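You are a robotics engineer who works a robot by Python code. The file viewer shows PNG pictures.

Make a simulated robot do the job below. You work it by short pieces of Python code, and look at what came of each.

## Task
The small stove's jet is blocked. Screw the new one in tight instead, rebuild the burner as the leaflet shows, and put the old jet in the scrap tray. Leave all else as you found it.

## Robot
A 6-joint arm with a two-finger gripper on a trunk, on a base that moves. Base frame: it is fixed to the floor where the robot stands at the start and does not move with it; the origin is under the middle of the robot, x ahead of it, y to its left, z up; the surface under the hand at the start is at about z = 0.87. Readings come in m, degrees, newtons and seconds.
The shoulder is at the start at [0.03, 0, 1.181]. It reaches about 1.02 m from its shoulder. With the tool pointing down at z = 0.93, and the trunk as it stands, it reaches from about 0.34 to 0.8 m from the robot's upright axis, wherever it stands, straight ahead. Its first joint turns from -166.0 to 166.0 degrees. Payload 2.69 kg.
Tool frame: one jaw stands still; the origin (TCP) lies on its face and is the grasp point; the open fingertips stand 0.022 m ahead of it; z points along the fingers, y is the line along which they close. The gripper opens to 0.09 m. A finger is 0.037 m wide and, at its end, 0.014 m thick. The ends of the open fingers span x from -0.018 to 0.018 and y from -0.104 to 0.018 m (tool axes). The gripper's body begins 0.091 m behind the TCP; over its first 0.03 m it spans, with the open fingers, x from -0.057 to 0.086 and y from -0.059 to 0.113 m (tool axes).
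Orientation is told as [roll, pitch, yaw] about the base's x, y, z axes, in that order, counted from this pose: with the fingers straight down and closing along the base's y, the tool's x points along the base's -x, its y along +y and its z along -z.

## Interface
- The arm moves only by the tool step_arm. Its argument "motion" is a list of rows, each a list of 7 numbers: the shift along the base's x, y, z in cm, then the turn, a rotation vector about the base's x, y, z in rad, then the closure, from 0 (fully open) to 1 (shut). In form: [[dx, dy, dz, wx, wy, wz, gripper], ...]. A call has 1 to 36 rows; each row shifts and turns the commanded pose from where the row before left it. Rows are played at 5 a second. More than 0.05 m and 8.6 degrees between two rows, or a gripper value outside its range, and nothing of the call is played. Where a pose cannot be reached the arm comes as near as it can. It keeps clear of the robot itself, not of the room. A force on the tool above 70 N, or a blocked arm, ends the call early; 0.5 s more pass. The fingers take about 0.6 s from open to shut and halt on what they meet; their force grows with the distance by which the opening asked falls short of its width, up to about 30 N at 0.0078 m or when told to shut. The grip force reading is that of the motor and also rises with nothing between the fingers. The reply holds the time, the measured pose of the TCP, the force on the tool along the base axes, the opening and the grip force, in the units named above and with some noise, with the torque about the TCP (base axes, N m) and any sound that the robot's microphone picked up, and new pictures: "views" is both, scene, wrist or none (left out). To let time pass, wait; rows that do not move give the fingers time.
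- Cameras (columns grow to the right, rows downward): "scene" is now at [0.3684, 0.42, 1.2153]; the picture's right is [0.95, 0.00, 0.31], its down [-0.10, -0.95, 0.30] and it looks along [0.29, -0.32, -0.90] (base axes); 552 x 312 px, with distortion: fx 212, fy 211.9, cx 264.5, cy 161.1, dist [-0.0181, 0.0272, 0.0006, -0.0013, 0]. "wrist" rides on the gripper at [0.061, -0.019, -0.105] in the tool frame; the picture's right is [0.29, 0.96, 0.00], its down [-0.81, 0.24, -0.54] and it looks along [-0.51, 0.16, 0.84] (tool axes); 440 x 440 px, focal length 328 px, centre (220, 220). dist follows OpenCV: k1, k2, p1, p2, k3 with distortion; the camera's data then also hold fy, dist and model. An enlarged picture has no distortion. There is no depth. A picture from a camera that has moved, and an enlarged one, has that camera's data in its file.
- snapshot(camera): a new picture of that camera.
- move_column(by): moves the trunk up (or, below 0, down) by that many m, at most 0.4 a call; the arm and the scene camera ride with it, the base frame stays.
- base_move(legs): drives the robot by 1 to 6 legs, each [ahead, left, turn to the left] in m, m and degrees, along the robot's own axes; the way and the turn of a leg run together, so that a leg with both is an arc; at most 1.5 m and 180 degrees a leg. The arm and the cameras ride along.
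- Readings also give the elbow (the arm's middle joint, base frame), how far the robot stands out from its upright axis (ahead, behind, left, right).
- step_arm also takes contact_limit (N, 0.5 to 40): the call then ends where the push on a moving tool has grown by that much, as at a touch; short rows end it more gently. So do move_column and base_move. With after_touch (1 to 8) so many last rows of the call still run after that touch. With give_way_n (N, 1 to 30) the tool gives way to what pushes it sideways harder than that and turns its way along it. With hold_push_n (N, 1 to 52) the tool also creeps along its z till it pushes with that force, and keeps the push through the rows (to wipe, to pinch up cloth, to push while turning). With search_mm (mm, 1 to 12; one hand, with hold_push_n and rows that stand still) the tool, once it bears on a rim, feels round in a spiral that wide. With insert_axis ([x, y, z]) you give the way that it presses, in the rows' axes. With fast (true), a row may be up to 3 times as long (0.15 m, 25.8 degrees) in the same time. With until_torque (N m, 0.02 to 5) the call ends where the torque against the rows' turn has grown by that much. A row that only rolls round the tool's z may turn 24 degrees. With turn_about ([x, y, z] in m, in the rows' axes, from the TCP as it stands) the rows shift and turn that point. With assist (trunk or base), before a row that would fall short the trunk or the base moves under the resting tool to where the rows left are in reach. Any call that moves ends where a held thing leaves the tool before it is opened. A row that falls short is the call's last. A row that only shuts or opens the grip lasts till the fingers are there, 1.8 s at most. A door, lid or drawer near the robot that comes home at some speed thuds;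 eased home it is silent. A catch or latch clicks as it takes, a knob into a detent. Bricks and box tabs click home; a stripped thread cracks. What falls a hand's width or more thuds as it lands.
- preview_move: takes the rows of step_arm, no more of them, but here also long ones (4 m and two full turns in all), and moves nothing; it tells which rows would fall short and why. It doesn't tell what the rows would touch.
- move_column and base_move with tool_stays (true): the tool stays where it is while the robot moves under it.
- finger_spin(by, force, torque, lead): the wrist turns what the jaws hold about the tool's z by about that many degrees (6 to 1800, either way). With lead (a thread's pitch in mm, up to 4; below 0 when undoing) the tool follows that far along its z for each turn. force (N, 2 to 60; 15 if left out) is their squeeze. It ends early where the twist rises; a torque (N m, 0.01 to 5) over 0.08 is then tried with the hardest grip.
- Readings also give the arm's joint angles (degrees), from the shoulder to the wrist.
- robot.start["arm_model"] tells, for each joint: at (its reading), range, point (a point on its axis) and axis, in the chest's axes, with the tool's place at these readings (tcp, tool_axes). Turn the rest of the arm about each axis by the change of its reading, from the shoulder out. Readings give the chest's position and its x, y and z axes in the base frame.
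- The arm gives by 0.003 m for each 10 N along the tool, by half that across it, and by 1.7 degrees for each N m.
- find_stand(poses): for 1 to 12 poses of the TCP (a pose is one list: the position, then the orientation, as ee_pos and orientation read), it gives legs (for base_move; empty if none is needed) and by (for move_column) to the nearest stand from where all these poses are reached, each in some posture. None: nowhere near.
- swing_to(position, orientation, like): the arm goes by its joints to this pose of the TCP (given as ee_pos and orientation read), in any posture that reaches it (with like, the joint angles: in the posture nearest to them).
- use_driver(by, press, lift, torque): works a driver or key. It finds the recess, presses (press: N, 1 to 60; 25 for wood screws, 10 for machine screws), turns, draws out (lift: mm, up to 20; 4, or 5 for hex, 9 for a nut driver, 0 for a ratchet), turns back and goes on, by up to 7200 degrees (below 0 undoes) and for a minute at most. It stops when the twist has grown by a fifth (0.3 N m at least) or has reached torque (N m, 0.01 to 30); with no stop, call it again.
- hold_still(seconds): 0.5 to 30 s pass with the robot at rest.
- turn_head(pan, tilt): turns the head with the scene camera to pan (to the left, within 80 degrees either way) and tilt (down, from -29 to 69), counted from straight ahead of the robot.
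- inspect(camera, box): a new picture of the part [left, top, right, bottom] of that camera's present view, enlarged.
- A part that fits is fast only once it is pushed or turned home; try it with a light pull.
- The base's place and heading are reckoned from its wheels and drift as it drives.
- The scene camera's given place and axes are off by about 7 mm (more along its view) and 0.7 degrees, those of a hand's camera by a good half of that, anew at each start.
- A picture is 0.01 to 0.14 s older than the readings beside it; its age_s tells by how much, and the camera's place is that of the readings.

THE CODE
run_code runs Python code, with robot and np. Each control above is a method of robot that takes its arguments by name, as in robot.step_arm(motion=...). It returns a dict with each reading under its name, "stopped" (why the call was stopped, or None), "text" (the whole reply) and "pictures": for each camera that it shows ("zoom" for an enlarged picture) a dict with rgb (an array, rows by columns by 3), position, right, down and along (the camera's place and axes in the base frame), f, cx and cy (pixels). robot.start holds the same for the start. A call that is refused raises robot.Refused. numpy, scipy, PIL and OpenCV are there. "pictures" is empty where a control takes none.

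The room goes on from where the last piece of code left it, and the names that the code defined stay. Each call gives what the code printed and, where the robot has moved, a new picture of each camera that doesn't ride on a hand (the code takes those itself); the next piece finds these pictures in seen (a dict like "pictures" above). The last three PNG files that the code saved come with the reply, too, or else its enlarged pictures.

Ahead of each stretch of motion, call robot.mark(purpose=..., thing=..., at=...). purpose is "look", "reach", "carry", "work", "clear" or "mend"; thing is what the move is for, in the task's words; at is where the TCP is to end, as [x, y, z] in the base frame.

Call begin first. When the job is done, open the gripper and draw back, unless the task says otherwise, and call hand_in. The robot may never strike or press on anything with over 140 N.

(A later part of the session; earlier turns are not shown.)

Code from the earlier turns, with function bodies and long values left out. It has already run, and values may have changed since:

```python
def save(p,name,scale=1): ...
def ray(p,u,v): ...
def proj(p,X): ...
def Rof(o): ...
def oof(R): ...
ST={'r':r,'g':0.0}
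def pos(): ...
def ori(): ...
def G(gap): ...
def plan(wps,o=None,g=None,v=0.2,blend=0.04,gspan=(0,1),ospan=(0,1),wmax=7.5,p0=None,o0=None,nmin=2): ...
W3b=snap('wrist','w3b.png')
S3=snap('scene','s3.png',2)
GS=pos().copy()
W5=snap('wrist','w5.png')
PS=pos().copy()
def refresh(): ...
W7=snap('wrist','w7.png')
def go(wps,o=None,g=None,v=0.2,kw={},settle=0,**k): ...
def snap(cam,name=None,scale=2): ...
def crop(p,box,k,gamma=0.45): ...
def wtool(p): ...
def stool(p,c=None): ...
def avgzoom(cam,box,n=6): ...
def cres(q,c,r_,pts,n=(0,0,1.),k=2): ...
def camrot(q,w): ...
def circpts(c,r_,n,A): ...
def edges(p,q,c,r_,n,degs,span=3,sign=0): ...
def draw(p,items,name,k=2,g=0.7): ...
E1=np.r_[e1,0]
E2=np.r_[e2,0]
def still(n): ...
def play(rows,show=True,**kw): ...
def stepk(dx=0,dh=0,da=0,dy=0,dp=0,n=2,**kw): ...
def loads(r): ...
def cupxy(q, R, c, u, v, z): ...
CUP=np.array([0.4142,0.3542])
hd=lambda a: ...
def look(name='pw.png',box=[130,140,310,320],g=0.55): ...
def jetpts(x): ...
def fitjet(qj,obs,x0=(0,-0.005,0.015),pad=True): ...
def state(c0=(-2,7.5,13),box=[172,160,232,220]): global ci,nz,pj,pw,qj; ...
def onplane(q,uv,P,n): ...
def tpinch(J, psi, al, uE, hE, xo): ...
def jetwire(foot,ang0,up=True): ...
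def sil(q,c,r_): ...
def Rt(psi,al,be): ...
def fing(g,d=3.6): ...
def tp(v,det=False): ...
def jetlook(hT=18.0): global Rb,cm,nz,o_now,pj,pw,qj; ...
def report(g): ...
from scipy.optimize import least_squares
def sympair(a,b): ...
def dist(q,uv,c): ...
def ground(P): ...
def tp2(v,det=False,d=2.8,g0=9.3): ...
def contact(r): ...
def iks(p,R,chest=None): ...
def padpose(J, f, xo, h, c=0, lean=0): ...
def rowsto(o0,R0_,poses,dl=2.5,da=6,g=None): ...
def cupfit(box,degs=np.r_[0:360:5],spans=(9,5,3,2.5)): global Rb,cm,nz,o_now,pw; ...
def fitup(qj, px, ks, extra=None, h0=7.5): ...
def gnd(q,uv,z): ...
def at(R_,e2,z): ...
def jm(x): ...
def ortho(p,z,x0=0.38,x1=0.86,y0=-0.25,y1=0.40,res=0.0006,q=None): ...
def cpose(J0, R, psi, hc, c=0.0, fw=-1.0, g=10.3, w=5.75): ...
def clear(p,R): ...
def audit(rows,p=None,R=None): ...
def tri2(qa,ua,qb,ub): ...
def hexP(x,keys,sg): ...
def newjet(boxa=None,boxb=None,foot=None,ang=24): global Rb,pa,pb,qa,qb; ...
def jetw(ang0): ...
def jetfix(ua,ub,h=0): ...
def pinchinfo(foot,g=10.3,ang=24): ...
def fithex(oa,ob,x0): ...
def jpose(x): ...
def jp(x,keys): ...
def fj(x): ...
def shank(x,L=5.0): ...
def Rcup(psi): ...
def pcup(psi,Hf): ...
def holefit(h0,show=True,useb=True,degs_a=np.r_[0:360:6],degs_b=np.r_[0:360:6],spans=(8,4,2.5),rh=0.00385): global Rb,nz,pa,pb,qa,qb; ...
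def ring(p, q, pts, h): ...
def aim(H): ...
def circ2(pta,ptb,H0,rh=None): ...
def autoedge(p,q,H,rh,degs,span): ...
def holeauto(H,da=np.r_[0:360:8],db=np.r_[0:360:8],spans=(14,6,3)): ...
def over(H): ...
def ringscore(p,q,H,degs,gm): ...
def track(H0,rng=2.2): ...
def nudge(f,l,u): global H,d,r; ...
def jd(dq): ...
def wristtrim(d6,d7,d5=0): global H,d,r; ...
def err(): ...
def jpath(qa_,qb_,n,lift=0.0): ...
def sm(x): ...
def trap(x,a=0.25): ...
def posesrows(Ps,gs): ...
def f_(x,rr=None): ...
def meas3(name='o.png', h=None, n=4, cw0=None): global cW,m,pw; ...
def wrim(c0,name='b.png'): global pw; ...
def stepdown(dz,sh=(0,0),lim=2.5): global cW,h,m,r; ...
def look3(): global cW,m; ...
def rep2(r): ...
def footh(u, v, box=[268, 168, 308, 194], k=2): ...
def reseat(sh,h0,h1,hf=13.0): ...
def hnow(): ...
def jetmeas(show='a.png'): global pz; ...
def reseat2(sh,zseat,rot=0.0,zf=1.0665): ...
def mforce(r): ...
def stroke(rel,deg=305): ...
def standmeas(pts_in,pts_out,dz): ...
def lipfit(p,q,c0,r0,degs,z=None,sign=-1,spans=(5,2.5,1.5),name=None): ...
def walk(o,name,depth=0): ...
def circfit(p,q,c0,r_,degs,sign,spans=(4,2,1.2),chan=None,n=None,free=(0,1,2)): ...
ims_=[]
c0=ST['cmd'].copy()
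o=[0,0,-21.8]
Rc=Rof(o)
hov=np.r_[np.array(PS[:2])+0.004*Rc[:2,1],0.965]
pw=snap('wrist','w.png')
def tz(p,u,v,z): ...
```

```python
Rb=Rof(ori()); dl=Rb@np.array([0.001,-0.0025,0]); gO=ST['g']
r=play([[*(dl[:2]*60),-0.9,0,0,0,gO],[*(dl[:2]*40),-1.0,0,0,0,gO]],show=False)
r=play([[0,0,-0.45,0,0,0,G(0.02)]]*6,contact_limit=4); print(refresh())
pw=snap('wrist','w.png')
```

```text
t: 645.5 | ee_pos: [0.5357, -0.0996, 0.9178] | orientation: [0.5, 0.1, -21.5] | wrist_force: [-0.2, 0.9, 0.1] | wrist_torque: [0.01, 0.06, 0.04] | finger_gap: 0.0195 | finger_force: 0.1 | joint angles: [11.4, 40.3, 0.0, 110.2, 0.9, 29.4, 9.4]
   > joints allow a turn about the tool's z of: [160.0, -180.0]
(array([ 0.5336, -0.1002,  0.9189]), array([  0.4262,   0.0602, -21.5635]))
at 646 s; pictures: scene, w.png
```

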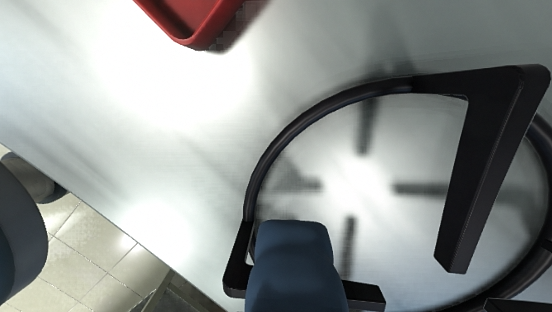

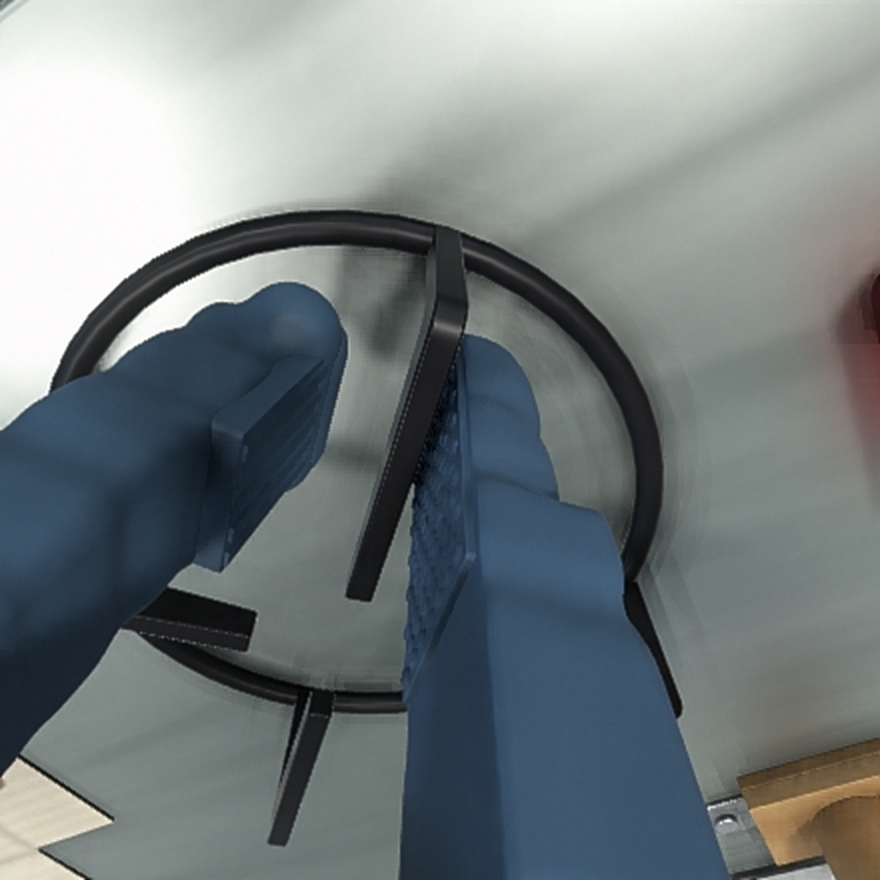

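```python
Rb=Rof(ori()); dl=Rb@np.array([0,-0.0018,0])
r=play([[*(dl[:2]*100),0,0,0,0,G(0.012)],[0,0,0,0,0,0,1.0],[0,0,0,0,0,0,1.0]]); print(refresh(),ST['cmd'])
if 0.004<r['finger_gap']<0.008:
    robot.mark(purpose='carry',thing='pan support',at=np.round(GS,4).tolist())
    c0=ST['cmd'].copy(); tgt=np.r_[GS[:2],1.017]
    rows=plan([np.r_[c0[:2],1.075],np.r_[GS[:2],1.075],tgt],[0,0,-21.9],None,v=0.17,blend=0.035,p0=c0,o0=oof(ST['cmdR']))
    r=play(rows+still(1)); print(refresh(),ST['cmd'])
    pw=snap('wrist','w.png'); pS=snap('scene','s.png'); save(W3b,'a.png',2)
```

```text
t: 646.4 | ee_pos: [0.5352, -0.1008, 0.919] | orientation: [0.3, 0.1, -21.6] | wrist_force: [-0.3, 0.2, 0.6] | wrist_torque: [-0.13, -0.05, -0.05] | finger_gap: 0.006 | finger_force: 29.5 | joint angles: [11.5, 40.2, 0.0, 110.3, 0.6, 29.4, 9.7]
   > mean force: [-0.52, 0.19, 0.11]
   > joints allow a turn about the tool's z of: [160.0, -180.0]
(array([ 0.5328, -0.1005,  0.9198]), array([  0.2479,   0.0457, -21.674 ])) [ 0.5342 -0.1021  0.919 ]
t: 652.6 | ee_pos: [0.361, 0.376, 1.0176] | orientation: [0.5, 0.3, -21.5] | wrist_force: [0.2, -0.9, -3.7] | wrist_torque: [0.1, 0.19, 0.01] | finger_gap: 0.006 | finger_force: 29.5 | joint angles: [-48.3, 28.2, 0.0, 112.1, 0.7, 39.2, 69.4]
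   > joints allow a turn about the tool's z of: [100.0, -240.0]
(array([0.3614, 0.3749, 1.0171]), array([  0.4452,   0.2604, -21.5871])) [0.3628 0.3759 1.017 ]
at 653 s; pictures: scene, w.png, s.png, a.png
```

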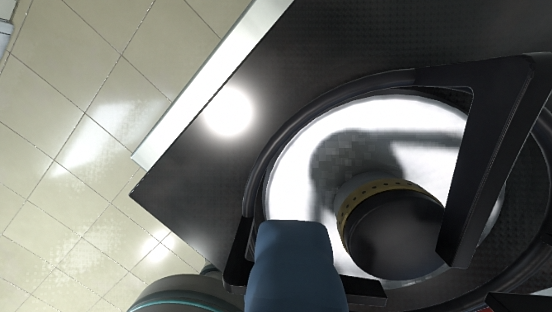

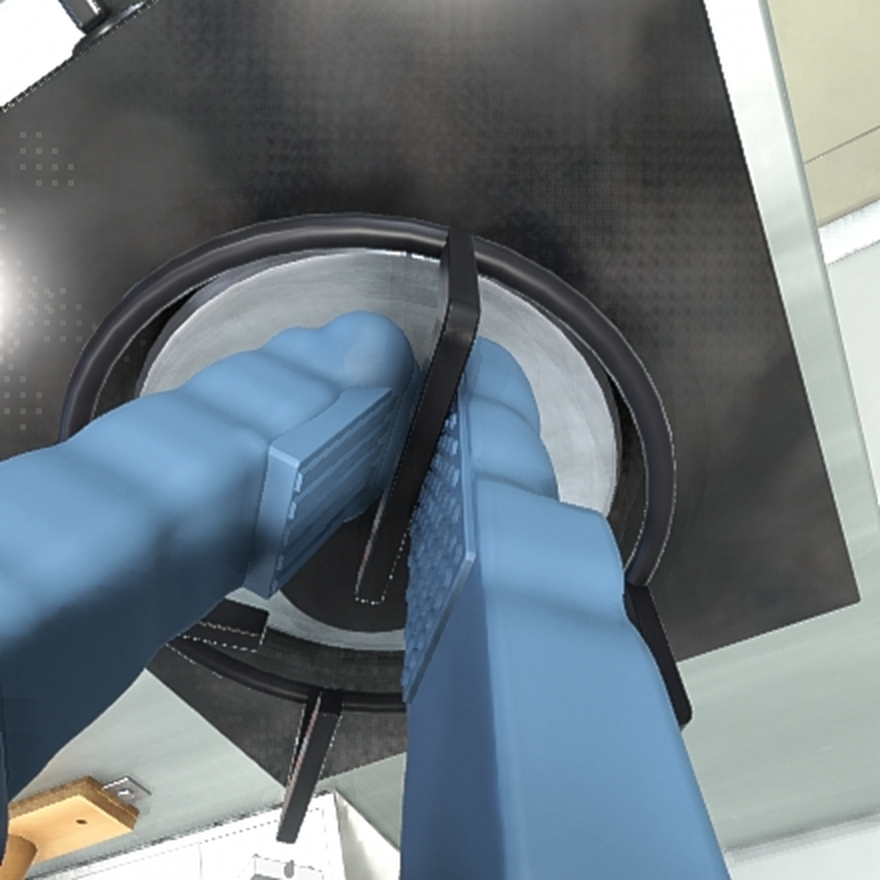

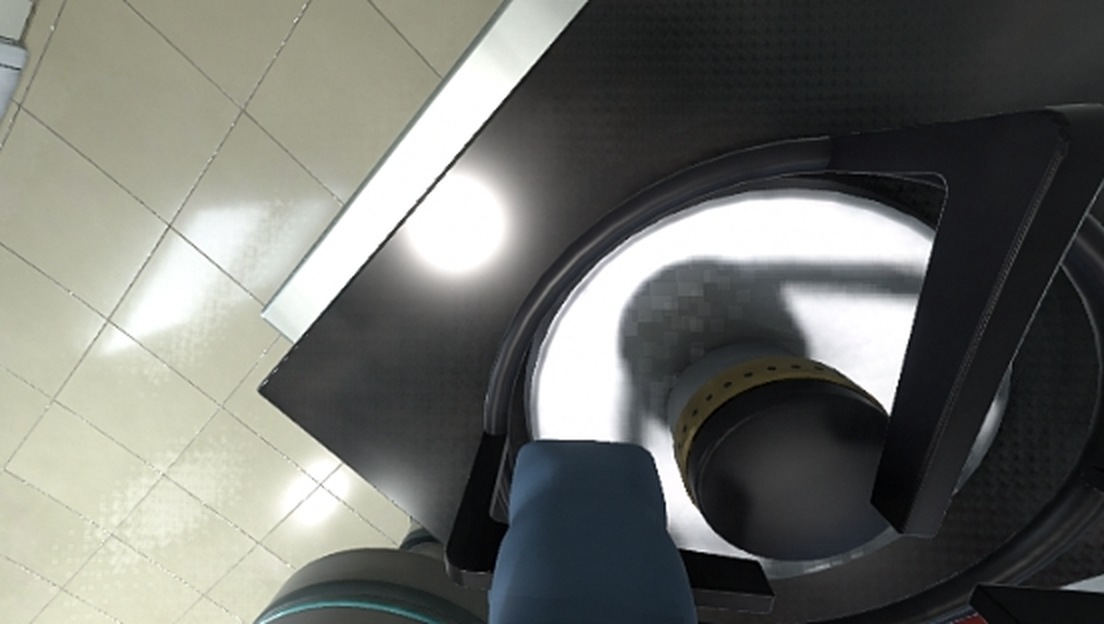

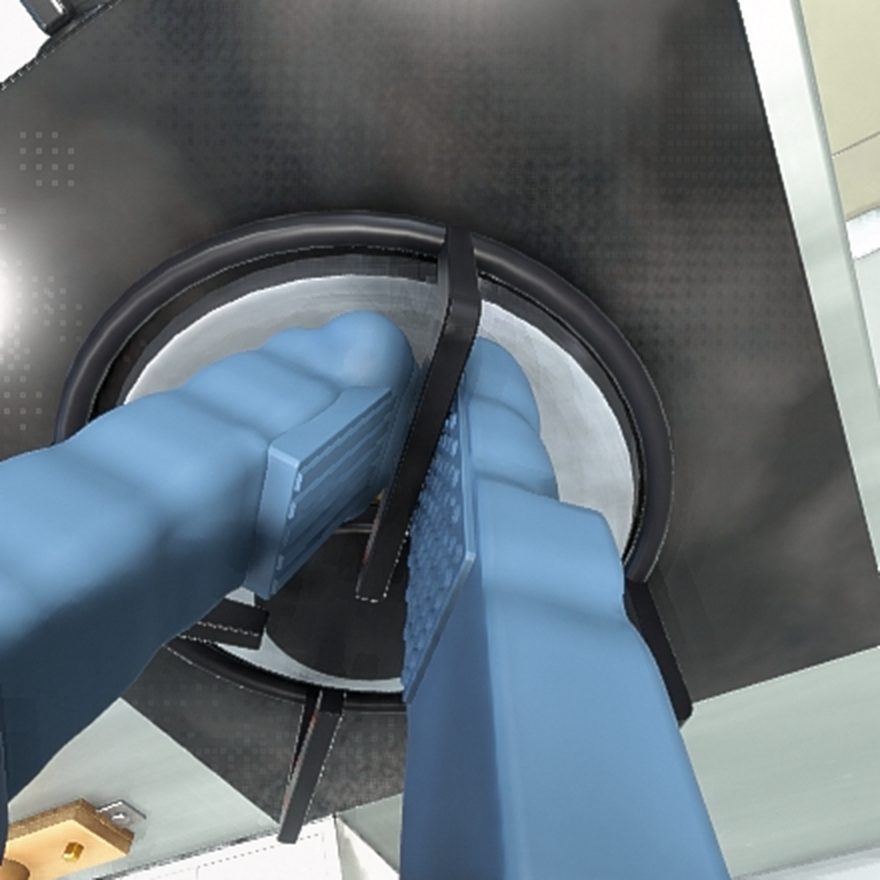

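```python
res_=[]
for p_,z0 in ((W3b,40.5),(pw,58)):
    q=wtool(p_); c0=np.array([-56,-1.5,z0])
    pts=np.array([(124,402),(160,355),(215,312),(290,283),(360,273),(420,279),(490,303),(550,345),(600,400),(628,465),(632,530),(340,688),(380,692),(250,663)] if p_ is W3b else [(142,392),(165,345),(215,295),(290,262),(350,251),(420,258),(490,283),(550,325),(595,380),(615,440),(612,500),(290,635),(340,648),(390,650)],float)
    nz=Rof(p_['o']).T@[0,0,-1.]
    s=least_squares(lambda x:cres(q,x/1000,0.0753,pts,nz,2),c0,loss='cauchy',f_scale=0.4); print(s.x.round(1),np.abs(s.fun).round(1))
    zz=(p_['tcp'][2]-0.9593)*1000
    s=least_squares(lambda x:cres(q,np.r_[x,zz]/1000,0.0753,pts,nz,2),c0[:2],loss='cauchy',f_scale=0.4); print(' fixed z',zz,s.x.round(1)); res_.append(np.r_[s.x,zz])
    ring=np.array([(57,440),(75,370),(120,300),(200,245),(280,218),(350,210),(420,218),(520,255),(600,315),(655,400),(673,480),(655,570),(370,712),(270,695),(200,665)] if p_ is W3b else [(60,440),(78,372),(124,302),(200,248),(280,220),(350,212),(420,220),(520,255),(600,314),(657,400),(675,480),(657,570),(370,712),(270,694),(200,662)],float)
    s=least_squares(lambda x:cres(q,np.r_[x[:2],43]/1000,x[2]/1000,ring,nz,2),[-56,-2,86],loss='cauchy',f_scale=0.4); print(' ring outer',s.x.round(1))
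print(Rof(pw['o'])@res_[1]-Rof(W3b['o'])@res_[0])
```

```text
[-58.7  -1.5  40.5] [0.1 0.6 0.3 0.2 1.  1.1 0.7 0.4 0.4 0.  1.3 0.4 0.2 0.1]
 fixed z 40.92270834034295 [-59.   -1.5]
 ring outer [-59.6  -2.1  89.8]
[-58.3  -1.7  58.4] [0.4 0.1 0.2 0.1 0.6 0.1 0.3 0.6 0.1 0.1 0.2 0.  0.4 0.5]
 fixed z 57.77466169305545 [-58.   -1.8]
 ring outer [-59.1  -1.7  89. ]
[ -1.0736   0.8039 -17.1818]
at 653 s; pictures: none, as the robot has not moved
```

```python
r=play([[-0.04,0.04,-0.4,0,0,0,1.0]]+[[0,0,-0.4,0,0,0,1.0]]*2+[[0,0,-0.22,0,0,0,1.0]]*4,contact_limit=3.0); print(refresh(),ST['cmd'])
pw=snap('wrist','w.png'); pS=snap('scene','s.png'); save(S3,'a.png',2)
```

```text
t: 654.5 | ee_pos: [0.3614, 0.3749, 1.0016] | orientation: [0.3, 0.0, -21.7] | wrist_force: [-0.7, 0.0, -4.2] | wrist_torque: [0.08, 0.18, -0.02] | finger_gap: 0.006 | finger_force: 30.1 | joint angles: [-48.5, 29.9, 0.0, 112.4, 0.2, 37.3, 70.0] | stopped: stopped in row 7: the force on the tool changed by as much as was asked; the commanded pose now lies on the row's line, as far along as the tool got
   > joints allow a turn about the tool's z of: [100.0, -240.0]
   > stopped in row 7: the force on the tool changed by as much as was asked; the commanded pose now lies on the row's line, as far along as the tool got
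(array([0.3613, 0.3759, 1.0016]), array([  0.1853,   0.0311, -21.5741])) [0.3614 0.3749 1.0016]
at 655 s; pictures: scene, w.png, s.png, a.png
```

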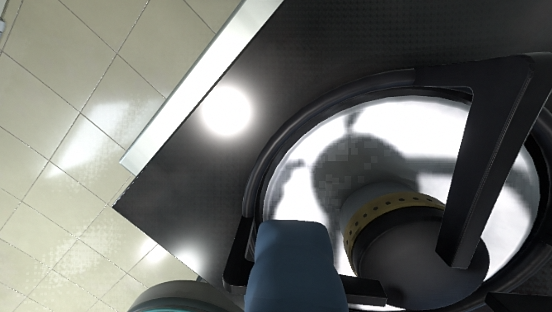

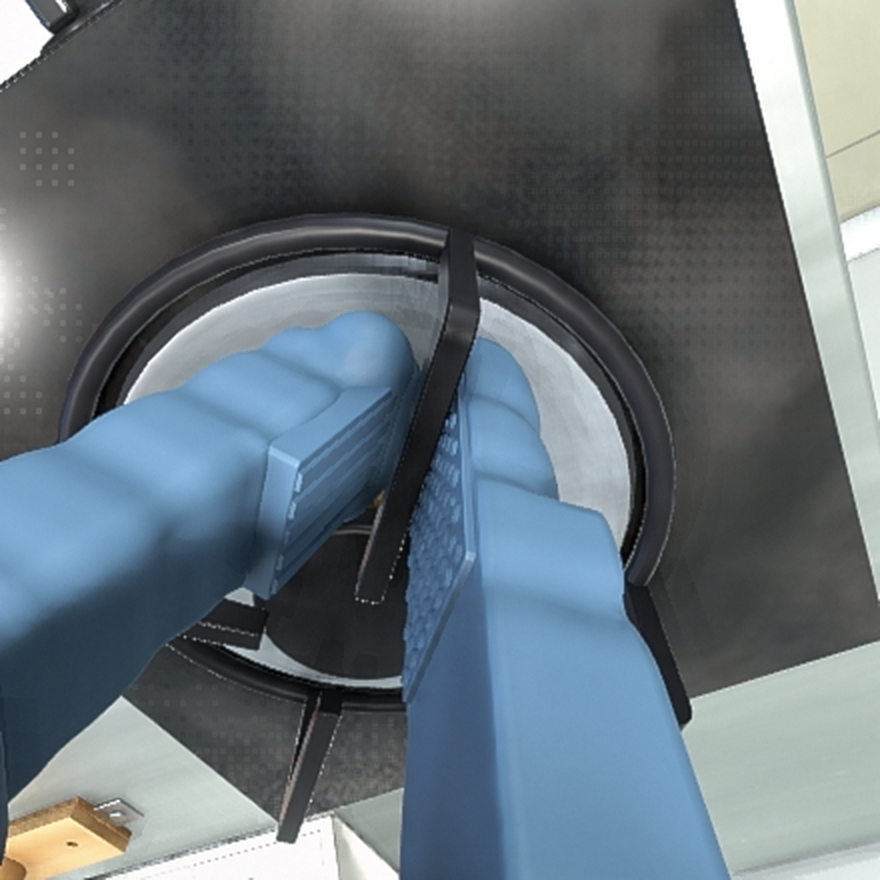

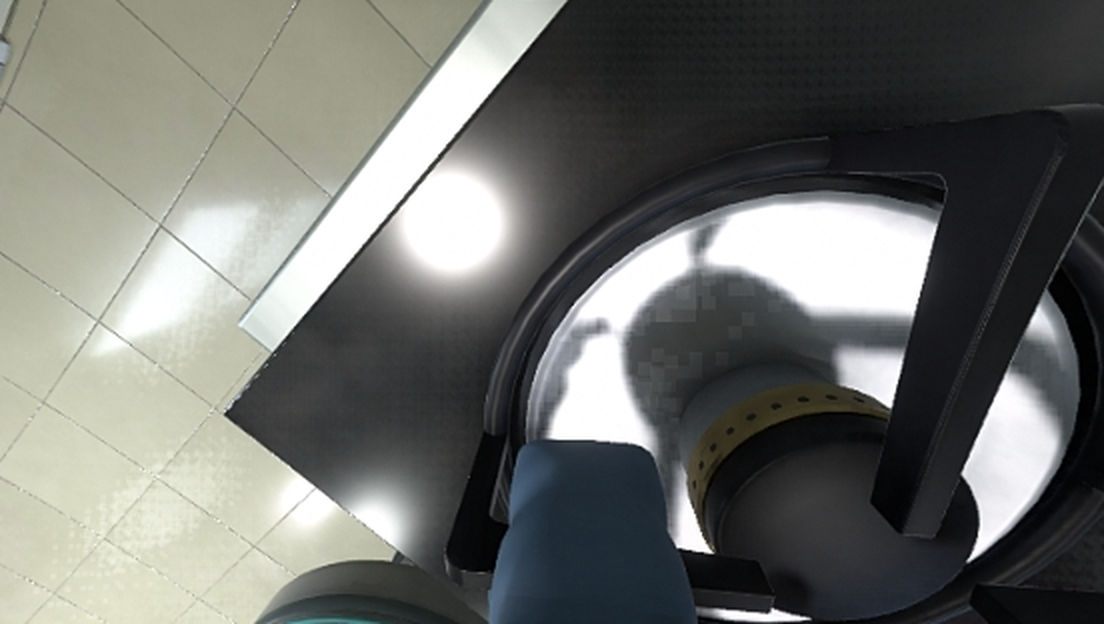

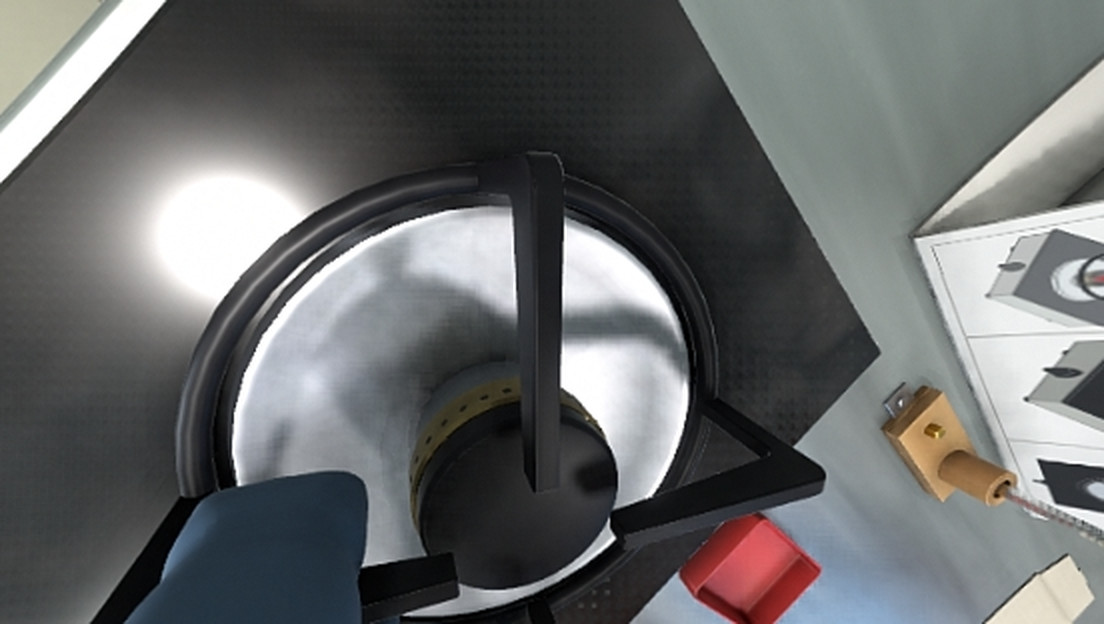

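```python
Rb=Rof(ori()); ty=Rb[:,1]
r=play([[0,0,-0.16,0,0,0,1.0],[0,0,0,0,0,0,1.0]],show=False); print(r['wrist_force'],r['wrist_torque'])
robot.mark(purpose='clear',thing='pan support',at=[0.363,0.378,1.045])
r=play([[0,0,0,0,0,0,G(0.022)],[*(ty[:2]*0.25),0.1,0,0,0,G(0.022)]],show=False); print(r['finger_gap'],r['wrist_force'])
c0=ST['cmd'].copy(); o=[0,0,-66.5]; hov=np.r_[(np.r_[CUP,0]+E1*0.141+E2*0.007)[:2],0.995]; print(hov)
robot.mark(purpose='reach',thing='old jet',at=[round(hov[0],4),round(hov[1],4),0.962])
r=go([c0+[0,0,0.052],np.r_[hov[:2],1.052],hov],o,G(0.028),v=0.16,blend=0.025,ospan=(0.2,0.75),settle=1)
pw=snap('wrist','w.png'); pS=snap('scene','s.png')
```

```text
[-0.6, 0.6, -2.7] [-0.12, 0.16, -0.05]
0.0219 [-0.4, -0.3, -0.7]
[0.5402 0.4179 0.995 ]
t: 660.0 | ee_pos: [0.5416, 0.4201, 0.9937] | orientation: [0.1, -0.1, -66.5] | wrist_force: [0.9, -0.3, -0.2] | wrist_torque: [0.0, -0.02, 0.0] | finger_gap: 0.0283 | finger_force: 0.0 | joint angles: [-39.5, 48.4, 0.0, 77.3, -0.2, 53.9, 106.1]
   > joints allow a turn about the tool's z of: [60.0, -270.0]
  cmd [0.5402 0.4179 0.995 ] cam pose [0.5418 0.4203 0.9937] [  0.147   -0.1155 -66.4434]
at 660 s; pictures: scene, w.png, s.png
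```

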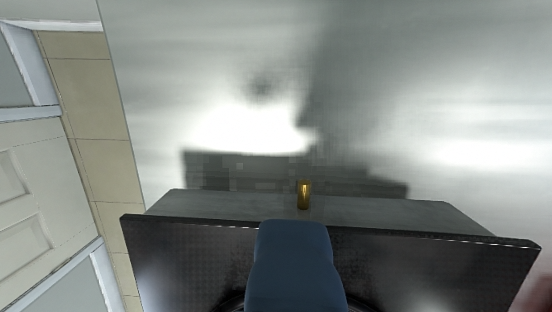

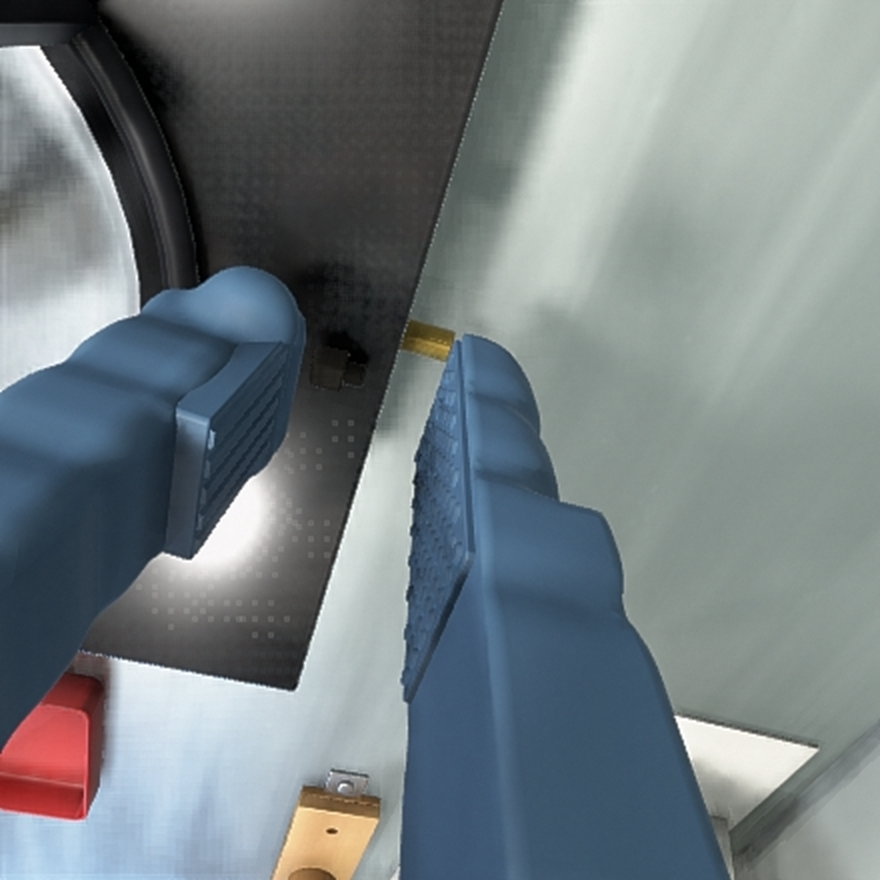

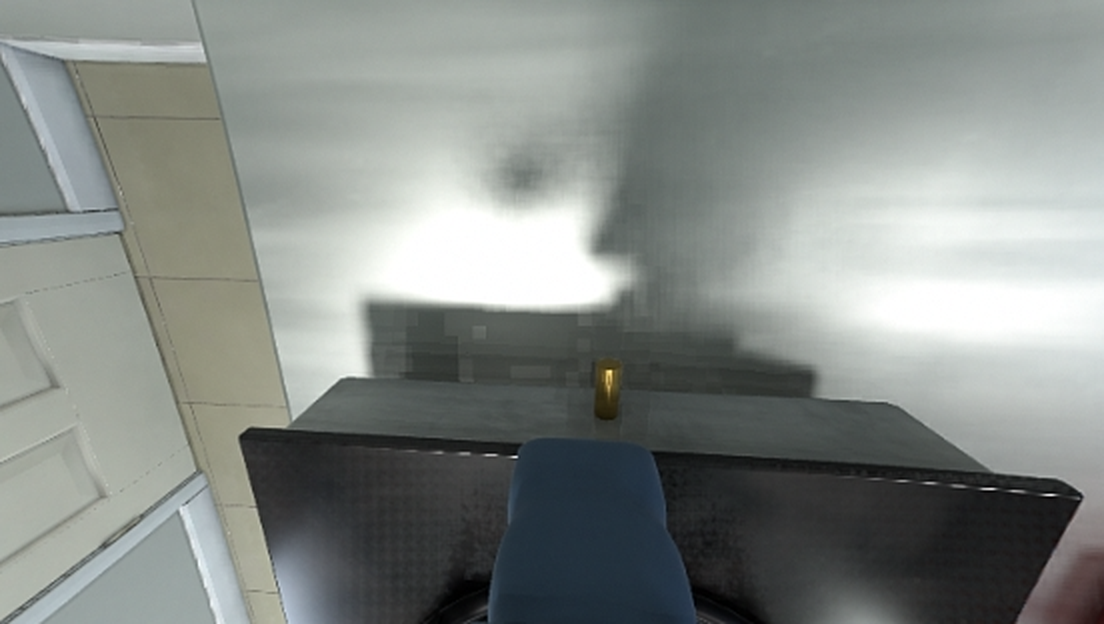

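```python
pa=avgzoom('wrist',[140,150,215,225],8); crop(pa,[0,0,440,440],2,0.5).save('a.png')
pb=avgzoom('scene',[200,190,380,290],6); crop(pb,[0,0,pb['rgb'].shape[1],pb['rgb'].shape[0]],2,0.6).save('b.png')
zt=(pos()[2]-0.951)*1000
for z in (zt-1.5,zt,zt+1.5):
    print(round(z,1),'edge',[tz(pw,u,v,z)[:2].round(1) for u,v in ((503,0),(403,340),(297,688))],'jet',[tz(pw,u,v,z-5)[:2].round(1) for u,v in ((314,366),(364,375))])
```

```text
41.2 edge [array([74.2, -8.5]), array([ 1. , -8.4]), array([-138.7,   -9.6])] jet [array([ -9.8, -27.8]), array([ -8.6, -15.5])]
42.7 edge [array([74.3, -8.4]), array([ 0.4, -8.3]), array([-140.7,   -9.5])] jet [array([-10.6, -27.9]), array([ -9.4, -15.5])]
44.2 edge [array([74.4, -8.3]), array([-0.3, -8.2]), array([-142.7,   -9.4])] jet [array([-11.4, -28. ]), array([-10.2, -15.5])]
at 660 s; pictures: a.png, b.png
```

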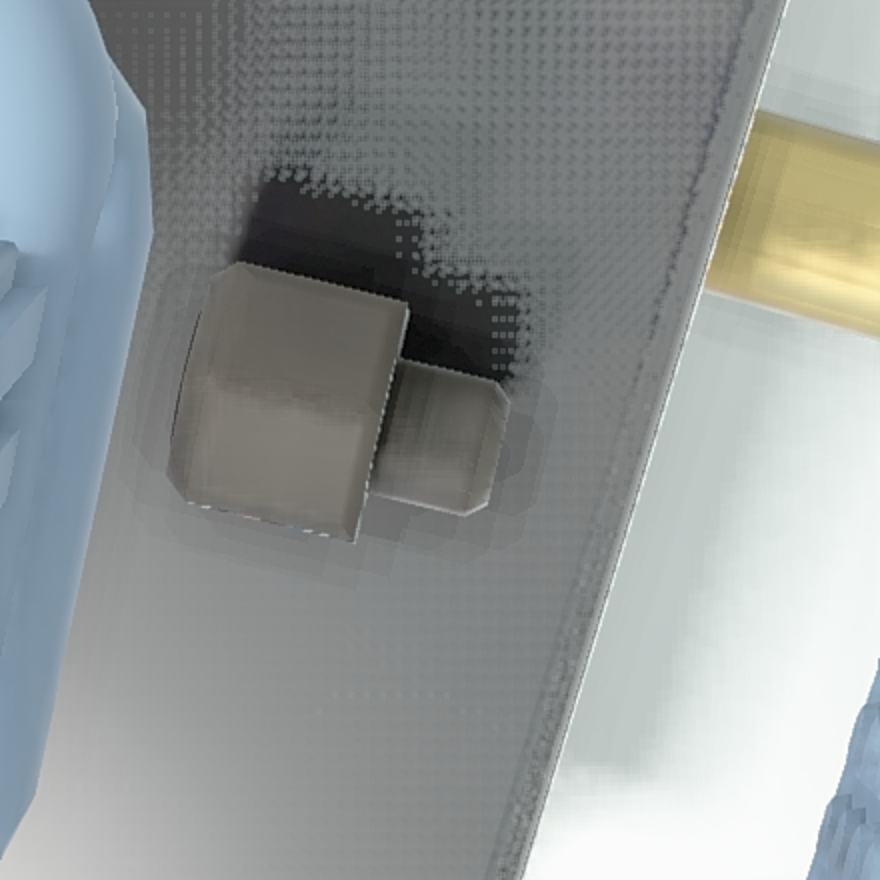

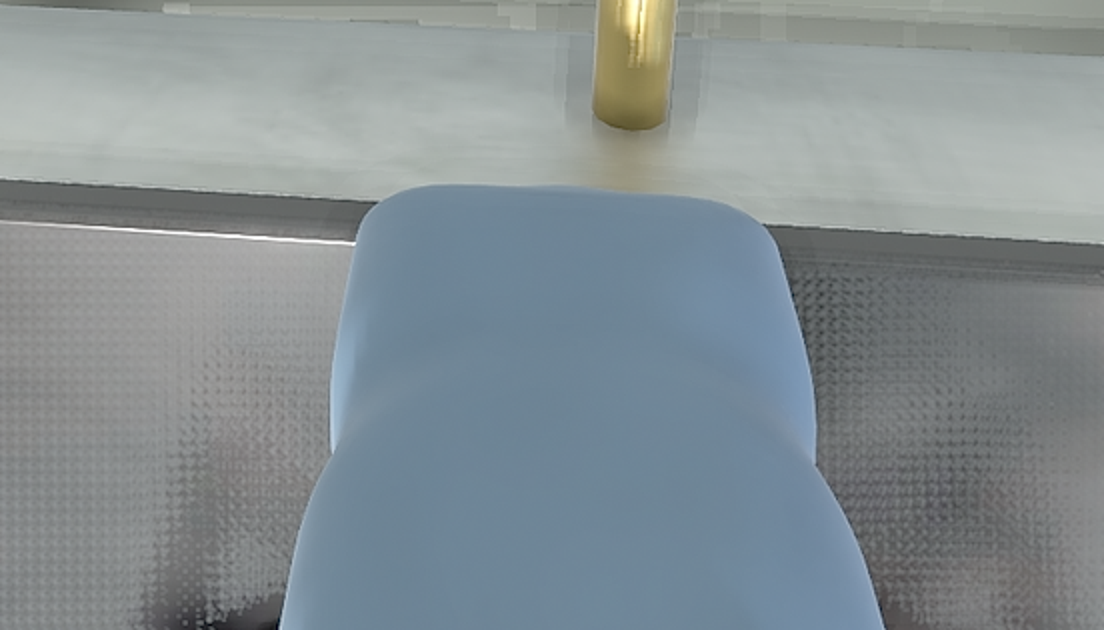

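```python
ST['cmd']=np.array([0.5416,0.4201,0.9937]); Rb=Rof(ori()); dl=Rb@np.array([-0.0095,-0.005,0]); gO=ST['g']
r=play([[*(dl[:2]*50),-0.4,0,0,0,gO],[*(dl[:2]*50),-0.8,0,0,0,gO]],show=False)
r=play([[0,0,-0.4,0,0,0,gO]]*3+[[0,0,-0.2,0,0,0,gO]],contact_limit=2.5); print(refresh(),ST['cmd'])
pa=avgzoom('wrist',[140,150,250,260],8); crop(pa,[0,0,440,440],2,0.5).save('a.png')
pb=avgzoom('scene',[200,190,380,290],6); crop(pb,[0,0,pb['rgb'].shape[1],pb['rgb'].shape[0]],2,0.6).save('b.png')
```

```text
t: 662.0 | ee_pos: [0.5416, 0.4078, 0.9669] | orientation: [0.1, -0.1, -66.5] | wrist_force: [-1.3, -0.2, 0.1] | wrist_torque: [0.0, 0.01, -0.02] | finger_gap: 0.0283 | finger_force: 0.2 | joint angles: [-38.7, 49.5, 0.0, 79.8, -0.2, 50.3, 105.3]
   > joints allow a turn about the tool's z of: [60.0, -270.0]
(array([0.5398, 0.4093, 0.9677]), array([  0.2137,  -0.0694, -66.4879])) [0.5408 0.4094 0.9677]
at 662 s; pictures: scene, a.png, b.png
```

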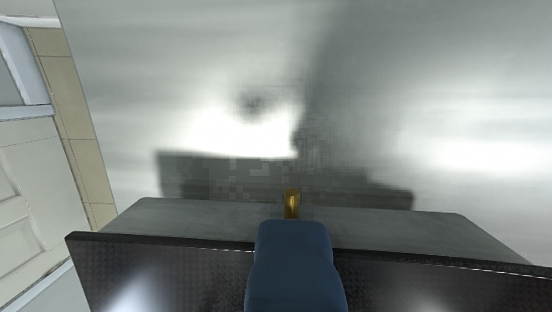

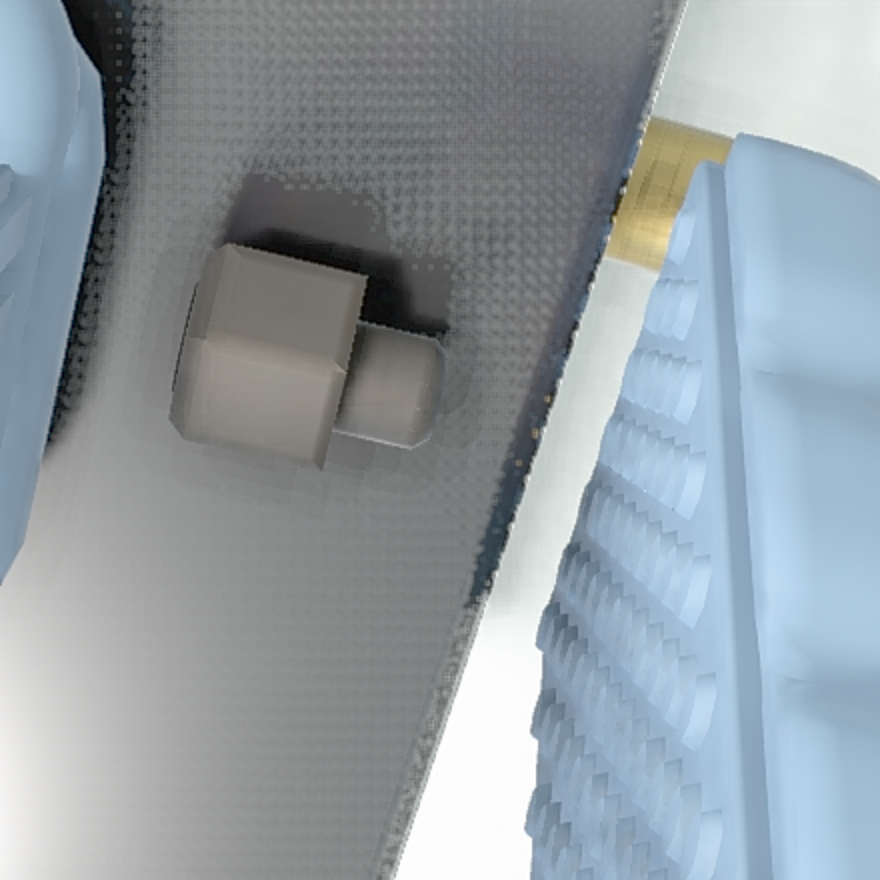

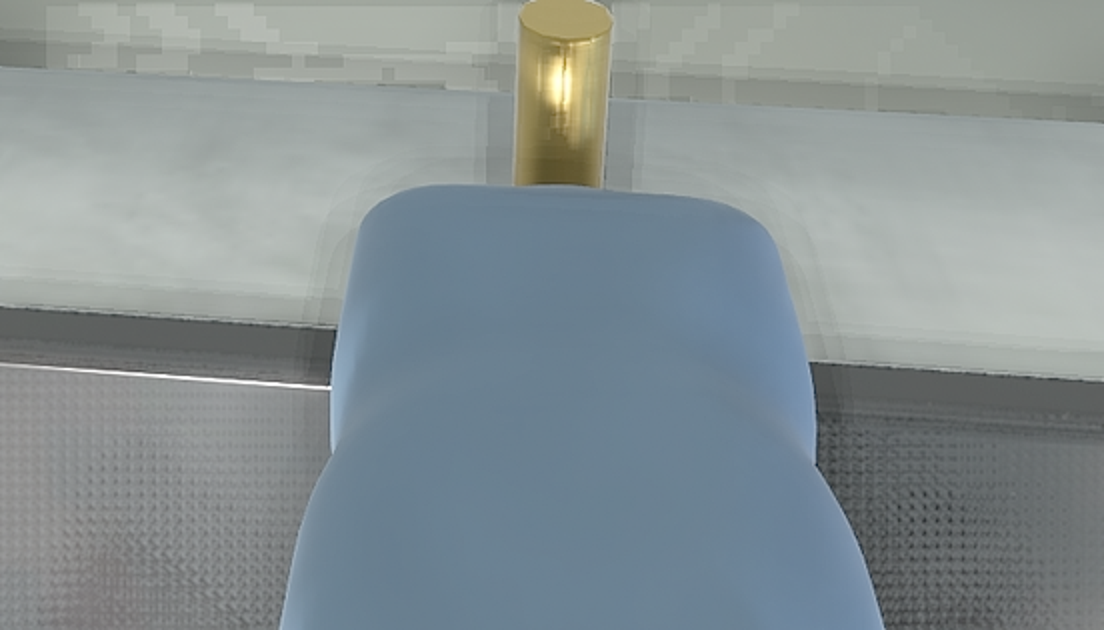

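```python
zt=(pos()[2]-0.951)*1000; print(zt)
for z in (zt-1.5,zt,zt+1.5):
    print(round(z,1),'edge',[tz(pa,u,v,z)[:2].round(1) for u,v in ((686,0),(560,390),(395,878))],'jet',[tz(pa,u,v,z-5)[:2].round(1) for u,v in ((183,345),(440,395))])
qs=camrot(stool(pb),[0.016,-0.004,0]); o_,d_=ray(qs,566/2,17/2)
for z in (30,45,60,75):
    print(z,'pipe: wrist',tz(pa,660,200,z).round(1),'head',((o_+d_*(z/1000-o_[2])/d_[2])*1000).round(1))
# stove top height from the edge in both cameras
for z in (zt-2,zt,zt+2):
    print(round(z,1),[((lambda o,d:(o+d*(z/1000-o[2])/d[2])*1000)(*ray(qs,u/2,v/2)))[:2].round(1) for u,v in ((10,364),(325,387))])
```

```text
16.74555892796581
15.2 edge [array([23.3, -3.1]), array([ 0.3, -3.1]), array([-35. ,  -3.4])] jet [array([ -0.2, -23. ]), array([ 0.9, -9.6])]
16.7 edge [array([22.8, -3. ]), array([-0.4, -2.9]), array([-36.2,  -3.3])] jet [array([ -1., -23.]), array([ 0.1, -9.5])]
18.2 edge [array([22.2, -2.8]), array([-1.2, -2.7]), array([-37.4,  -3.1])] jet [array([ -1.8, -23.1]), array([-0.8, -9.4])]
30 pipe: wrist [ 6.3  0.8 30. ] head [-1.5 24.3 30. ]
45 pipe: wrist [-0.2  2.9 45. ] head [-2.3 16.5 45. ]
60 pipe: wrist [-6.6  4.9 60. ] head [-3.2  8.8 60. ]
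75 pipe: wrist [-13.   7.  75.] head [-4.1  1.  75. ]
14.7 [array([46.5, -4.5]), array([18.4, -4.6])]
16.7 [array([47.4, -6.4]), array([18.7, -6.4])]
18.7 [array([48.4, -8.2]), array([19. , -8.3])]
at 662 s; pictures: none, as the robot has not moved
```

```python
Rb=Rof(ori()); dl=Rb@np.array([0,-0.0013,0]); gO=G(0.025)
r=play([[*(dl[:2]*100),-0.15,0,0,0,gO]]+[[0,0,-0.13,0,0,0,gO]]*5,contact_limit=2.0); print(refresh(),ST['cmd'])
pa=avgzoom('wrist',[140,150,250,260],8); crop(pa,[0,0,440,440],2,0.5).save('a.png')
```

```text
t: 662.9 | ee_pos: [0.5414, 0.409, 0.9661] | orientation: [0.0, -0.1, -66.5] | wrist_force: [-0.2, 0.6, 1.7] | wrist_torque: [0.02, 0.03, -0.05] | finger_gap: 0.0249 | finger_force: 0.0 | joint angles: [-38.7, 49.5, 0.0, 79.9, -0.2, 50.3, 105.3] | stopped: stopped in row 2: the force on the tool changed by as much as was asked; the commanded pose now lies on the row's line, as far along as the tool got
   > joints allow a turn about the tool's z of: [60.0, -270.0]
   > stopped in row 2: the force on the tool changed by as much as was asked; the commanded pose now lies on the row's line, as far along as the tool got
(array([0.5405, 0.4086, 0.9672]), array([  0.0176,  -0.0597, -66.4656])) [0.5414 0.409  0.9661]
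at 663 s; pictures: scene, a.png
```

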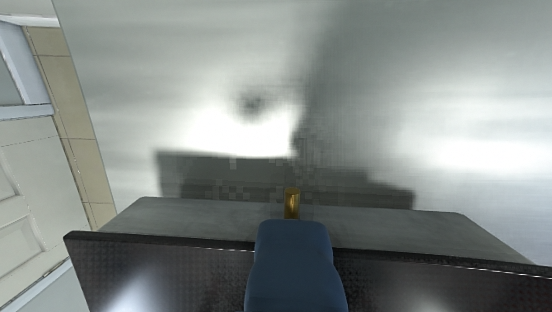

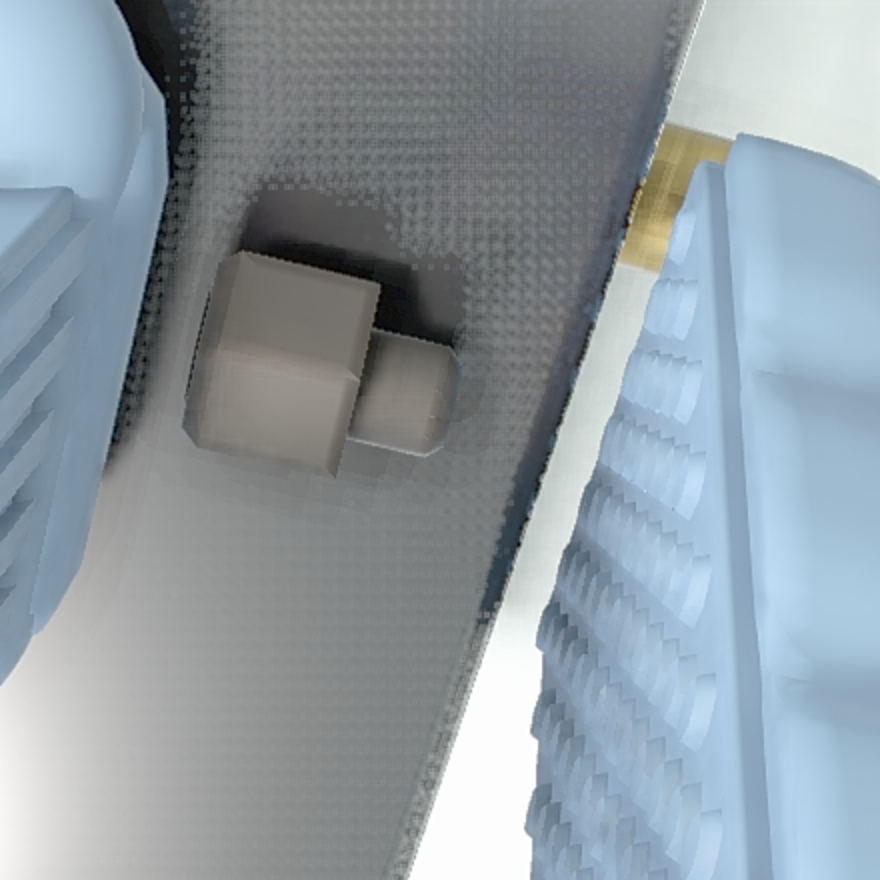

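```python
rows=[]
for gp in (0.0218,0.0186,0.0154): rows+=[[0,0,-0.04,0,0,0,G(gp)],[0,0,-0.04,0,0,0,G(gp)]]
r=play(rows+[[0,0,0,0,0,0,G(0.0154)]]*3); print(refresh(),ST['cmd'])
pa=avgzoom('wrist',[140,150,250,260],8); crop(pa,[0,0,440,440],2,0.5).save('a.png')
```

```text
t: 665.0 | ee_pos: [0.5383, 0.4082, 0.9642] | orientation: [-0.2, -0.2, -66.5] | wrist_force: [0.1, 0.1, 1.9] | wrist_torque: [0.02, 0.03, 0.04] | finger_gap: 0.0146 | finger_force: 0.1 | joint angles: [-38.8, 49.8, 0.0, 79.7, -0.2, 50.5, 105.4]
   > mean force: [-0.14, -0.01, 0.61]
   > joints allow a turn about the tool's z of: [60.0, -270.0]
(array([0.539 , 0.4081, 0.9644]), array([ -0.2195,  -0.1566, -66.4875])) [0.5414 0.409  0.9637]
at 665 s; pictures: scene, a.png
```

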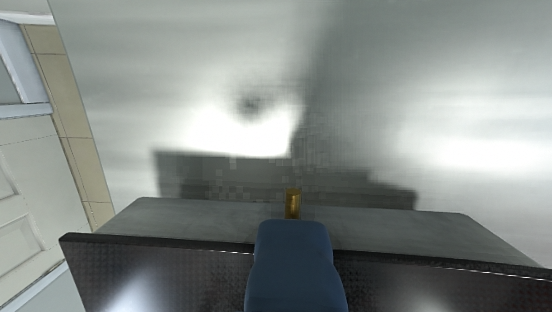

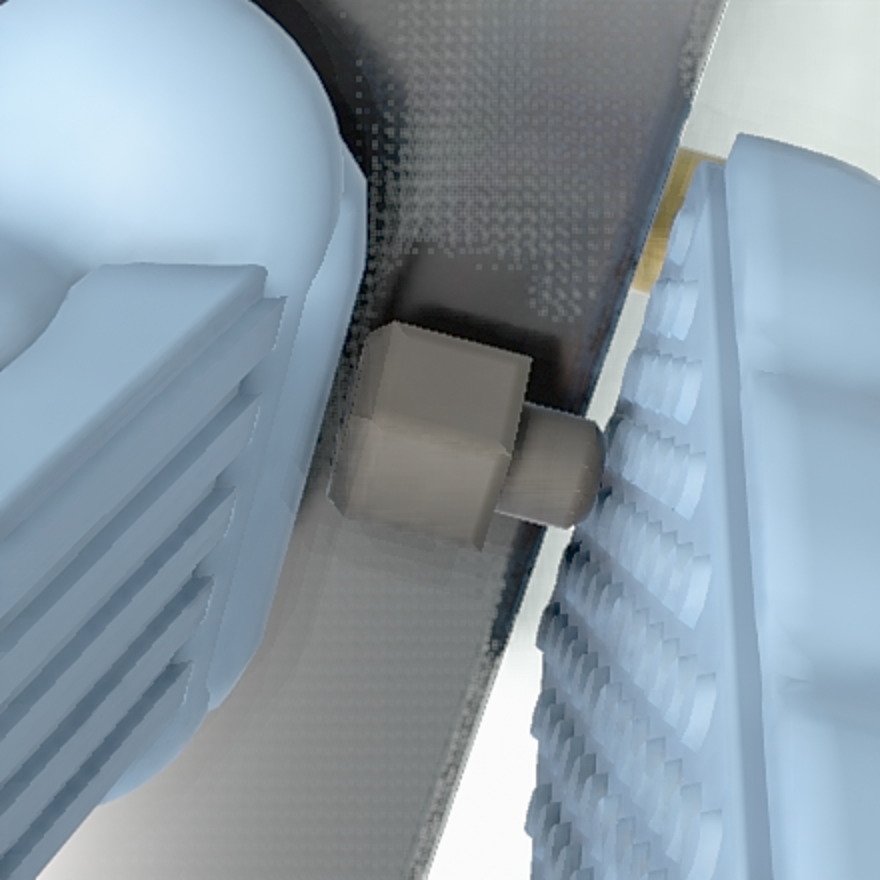

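```python
gJ=G(0.010)
r=play([[0,0,-0.03,0,0,0,G(0.0122)],[0,0,0,0,0,0,G(0.0122)]],show=False); print(r['finger_gap'],r['finger_force'],r['wrist_force'])
gJ=G(0.0091)
r=play([[0,0,0,0,0,0,gJ]]*3); print(refresh(),ST['cmd'])
pa=avgzoom('wrist',[140,150,250,260],8); crop(pa,[0,0,440,440],2,0.5).save('a.png')
```

```text
0.0126 2.0 [0.7, 0.8, 1.0]
t: 666.4 | ee_pos: [0.5401, 0.4084, 0.9638] | orientation: [0.1, -0.2, -66.5] | wrist_force: [0.6, -0.4, 2.1] | wrist_torque: [0.02, 0.01, 0.02] | finger_gap: 0.0123 | finger_force: 12.7 | joint angles: [-38.9, 49.6, 0.0, 80.1, -0.3, 50.0, 105.5]
   > mean force: [0.02, -0.16, 1.25]
   > joints allow a turn about the tool's z of: [60.0, -270.0]
(array([0.5389, 0.4077, 0.9639]), array([  0.1189,  -0.2338, -66.3749])) [0.5414 0.409  0.9634]
at 666 s; pictures: scene, a.png
```

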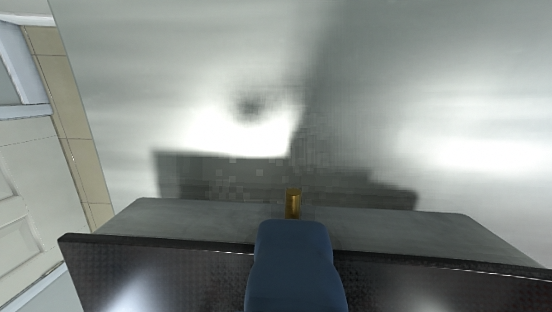

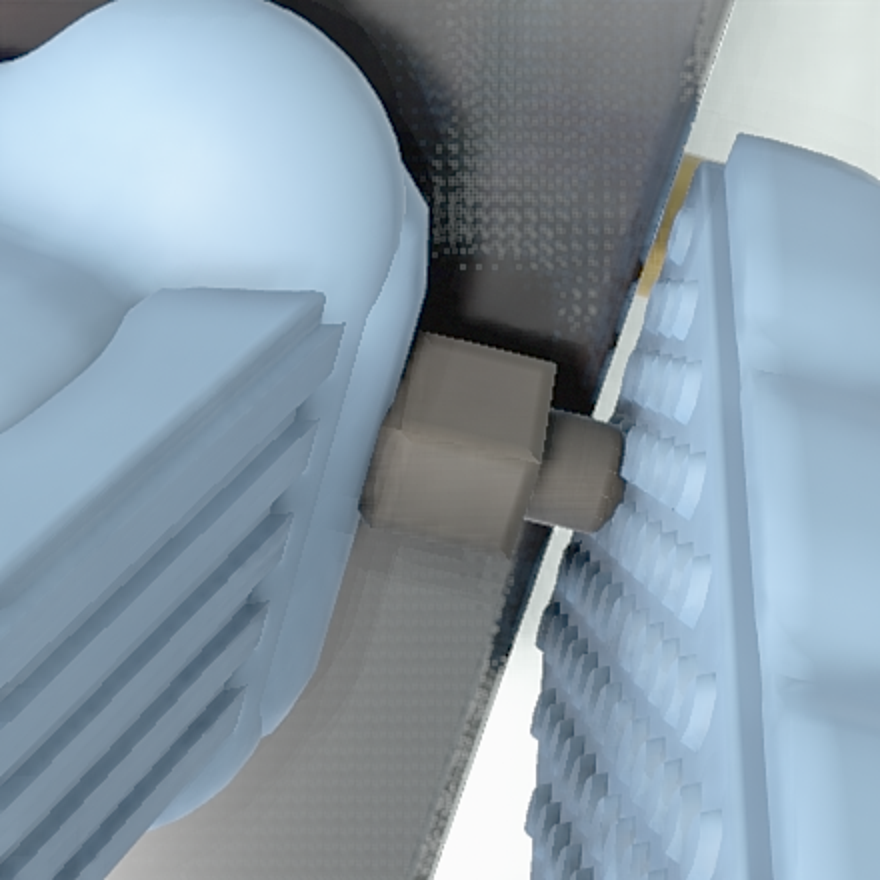

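```python
robot.mark(purpose='carry',thing='old jet',at=[0.555,0.075,0.899])
r=play([[0,0,0.2,0,0,0,gJ],[0,0,0.3,0,0,0,gJ]]+still(2)); print(refresh(),ST['cmd'])
pa=avgzoom('wrist',[140,150,250,260],8); crop(pa,[0,0,440,440],2,0.5).save('a.png'); pw=snap('wrist','w.png')
```

```text
t: 667.4 | ee_pos: [0.5385, 0.4077, 0.9679] | orientation: [0.1, -0.2, -66.5] | wrist_force: [-0.8, 0.2, -0.7] | wrist_torque: [0.03, -0.02, 0.0] | finger_gap: 0.0123 | finger_force: 13.1 | joint angles: [-38.8, 49.2, 0.0, 80.1, -0.3, 50.4, 105.5]
   > mean force: [0.11, 0.02, 0.01]
   > joints allow a turn about the tool's z of: [60.0, -270.0]
(array([0.5391, 0.4085, 0.969 ]), array([  0.0521,  -0.0522, -66.4263])) [0.5414 0.409  0.9684]
at 667 s; pictures: scene, a.png, w.png
```

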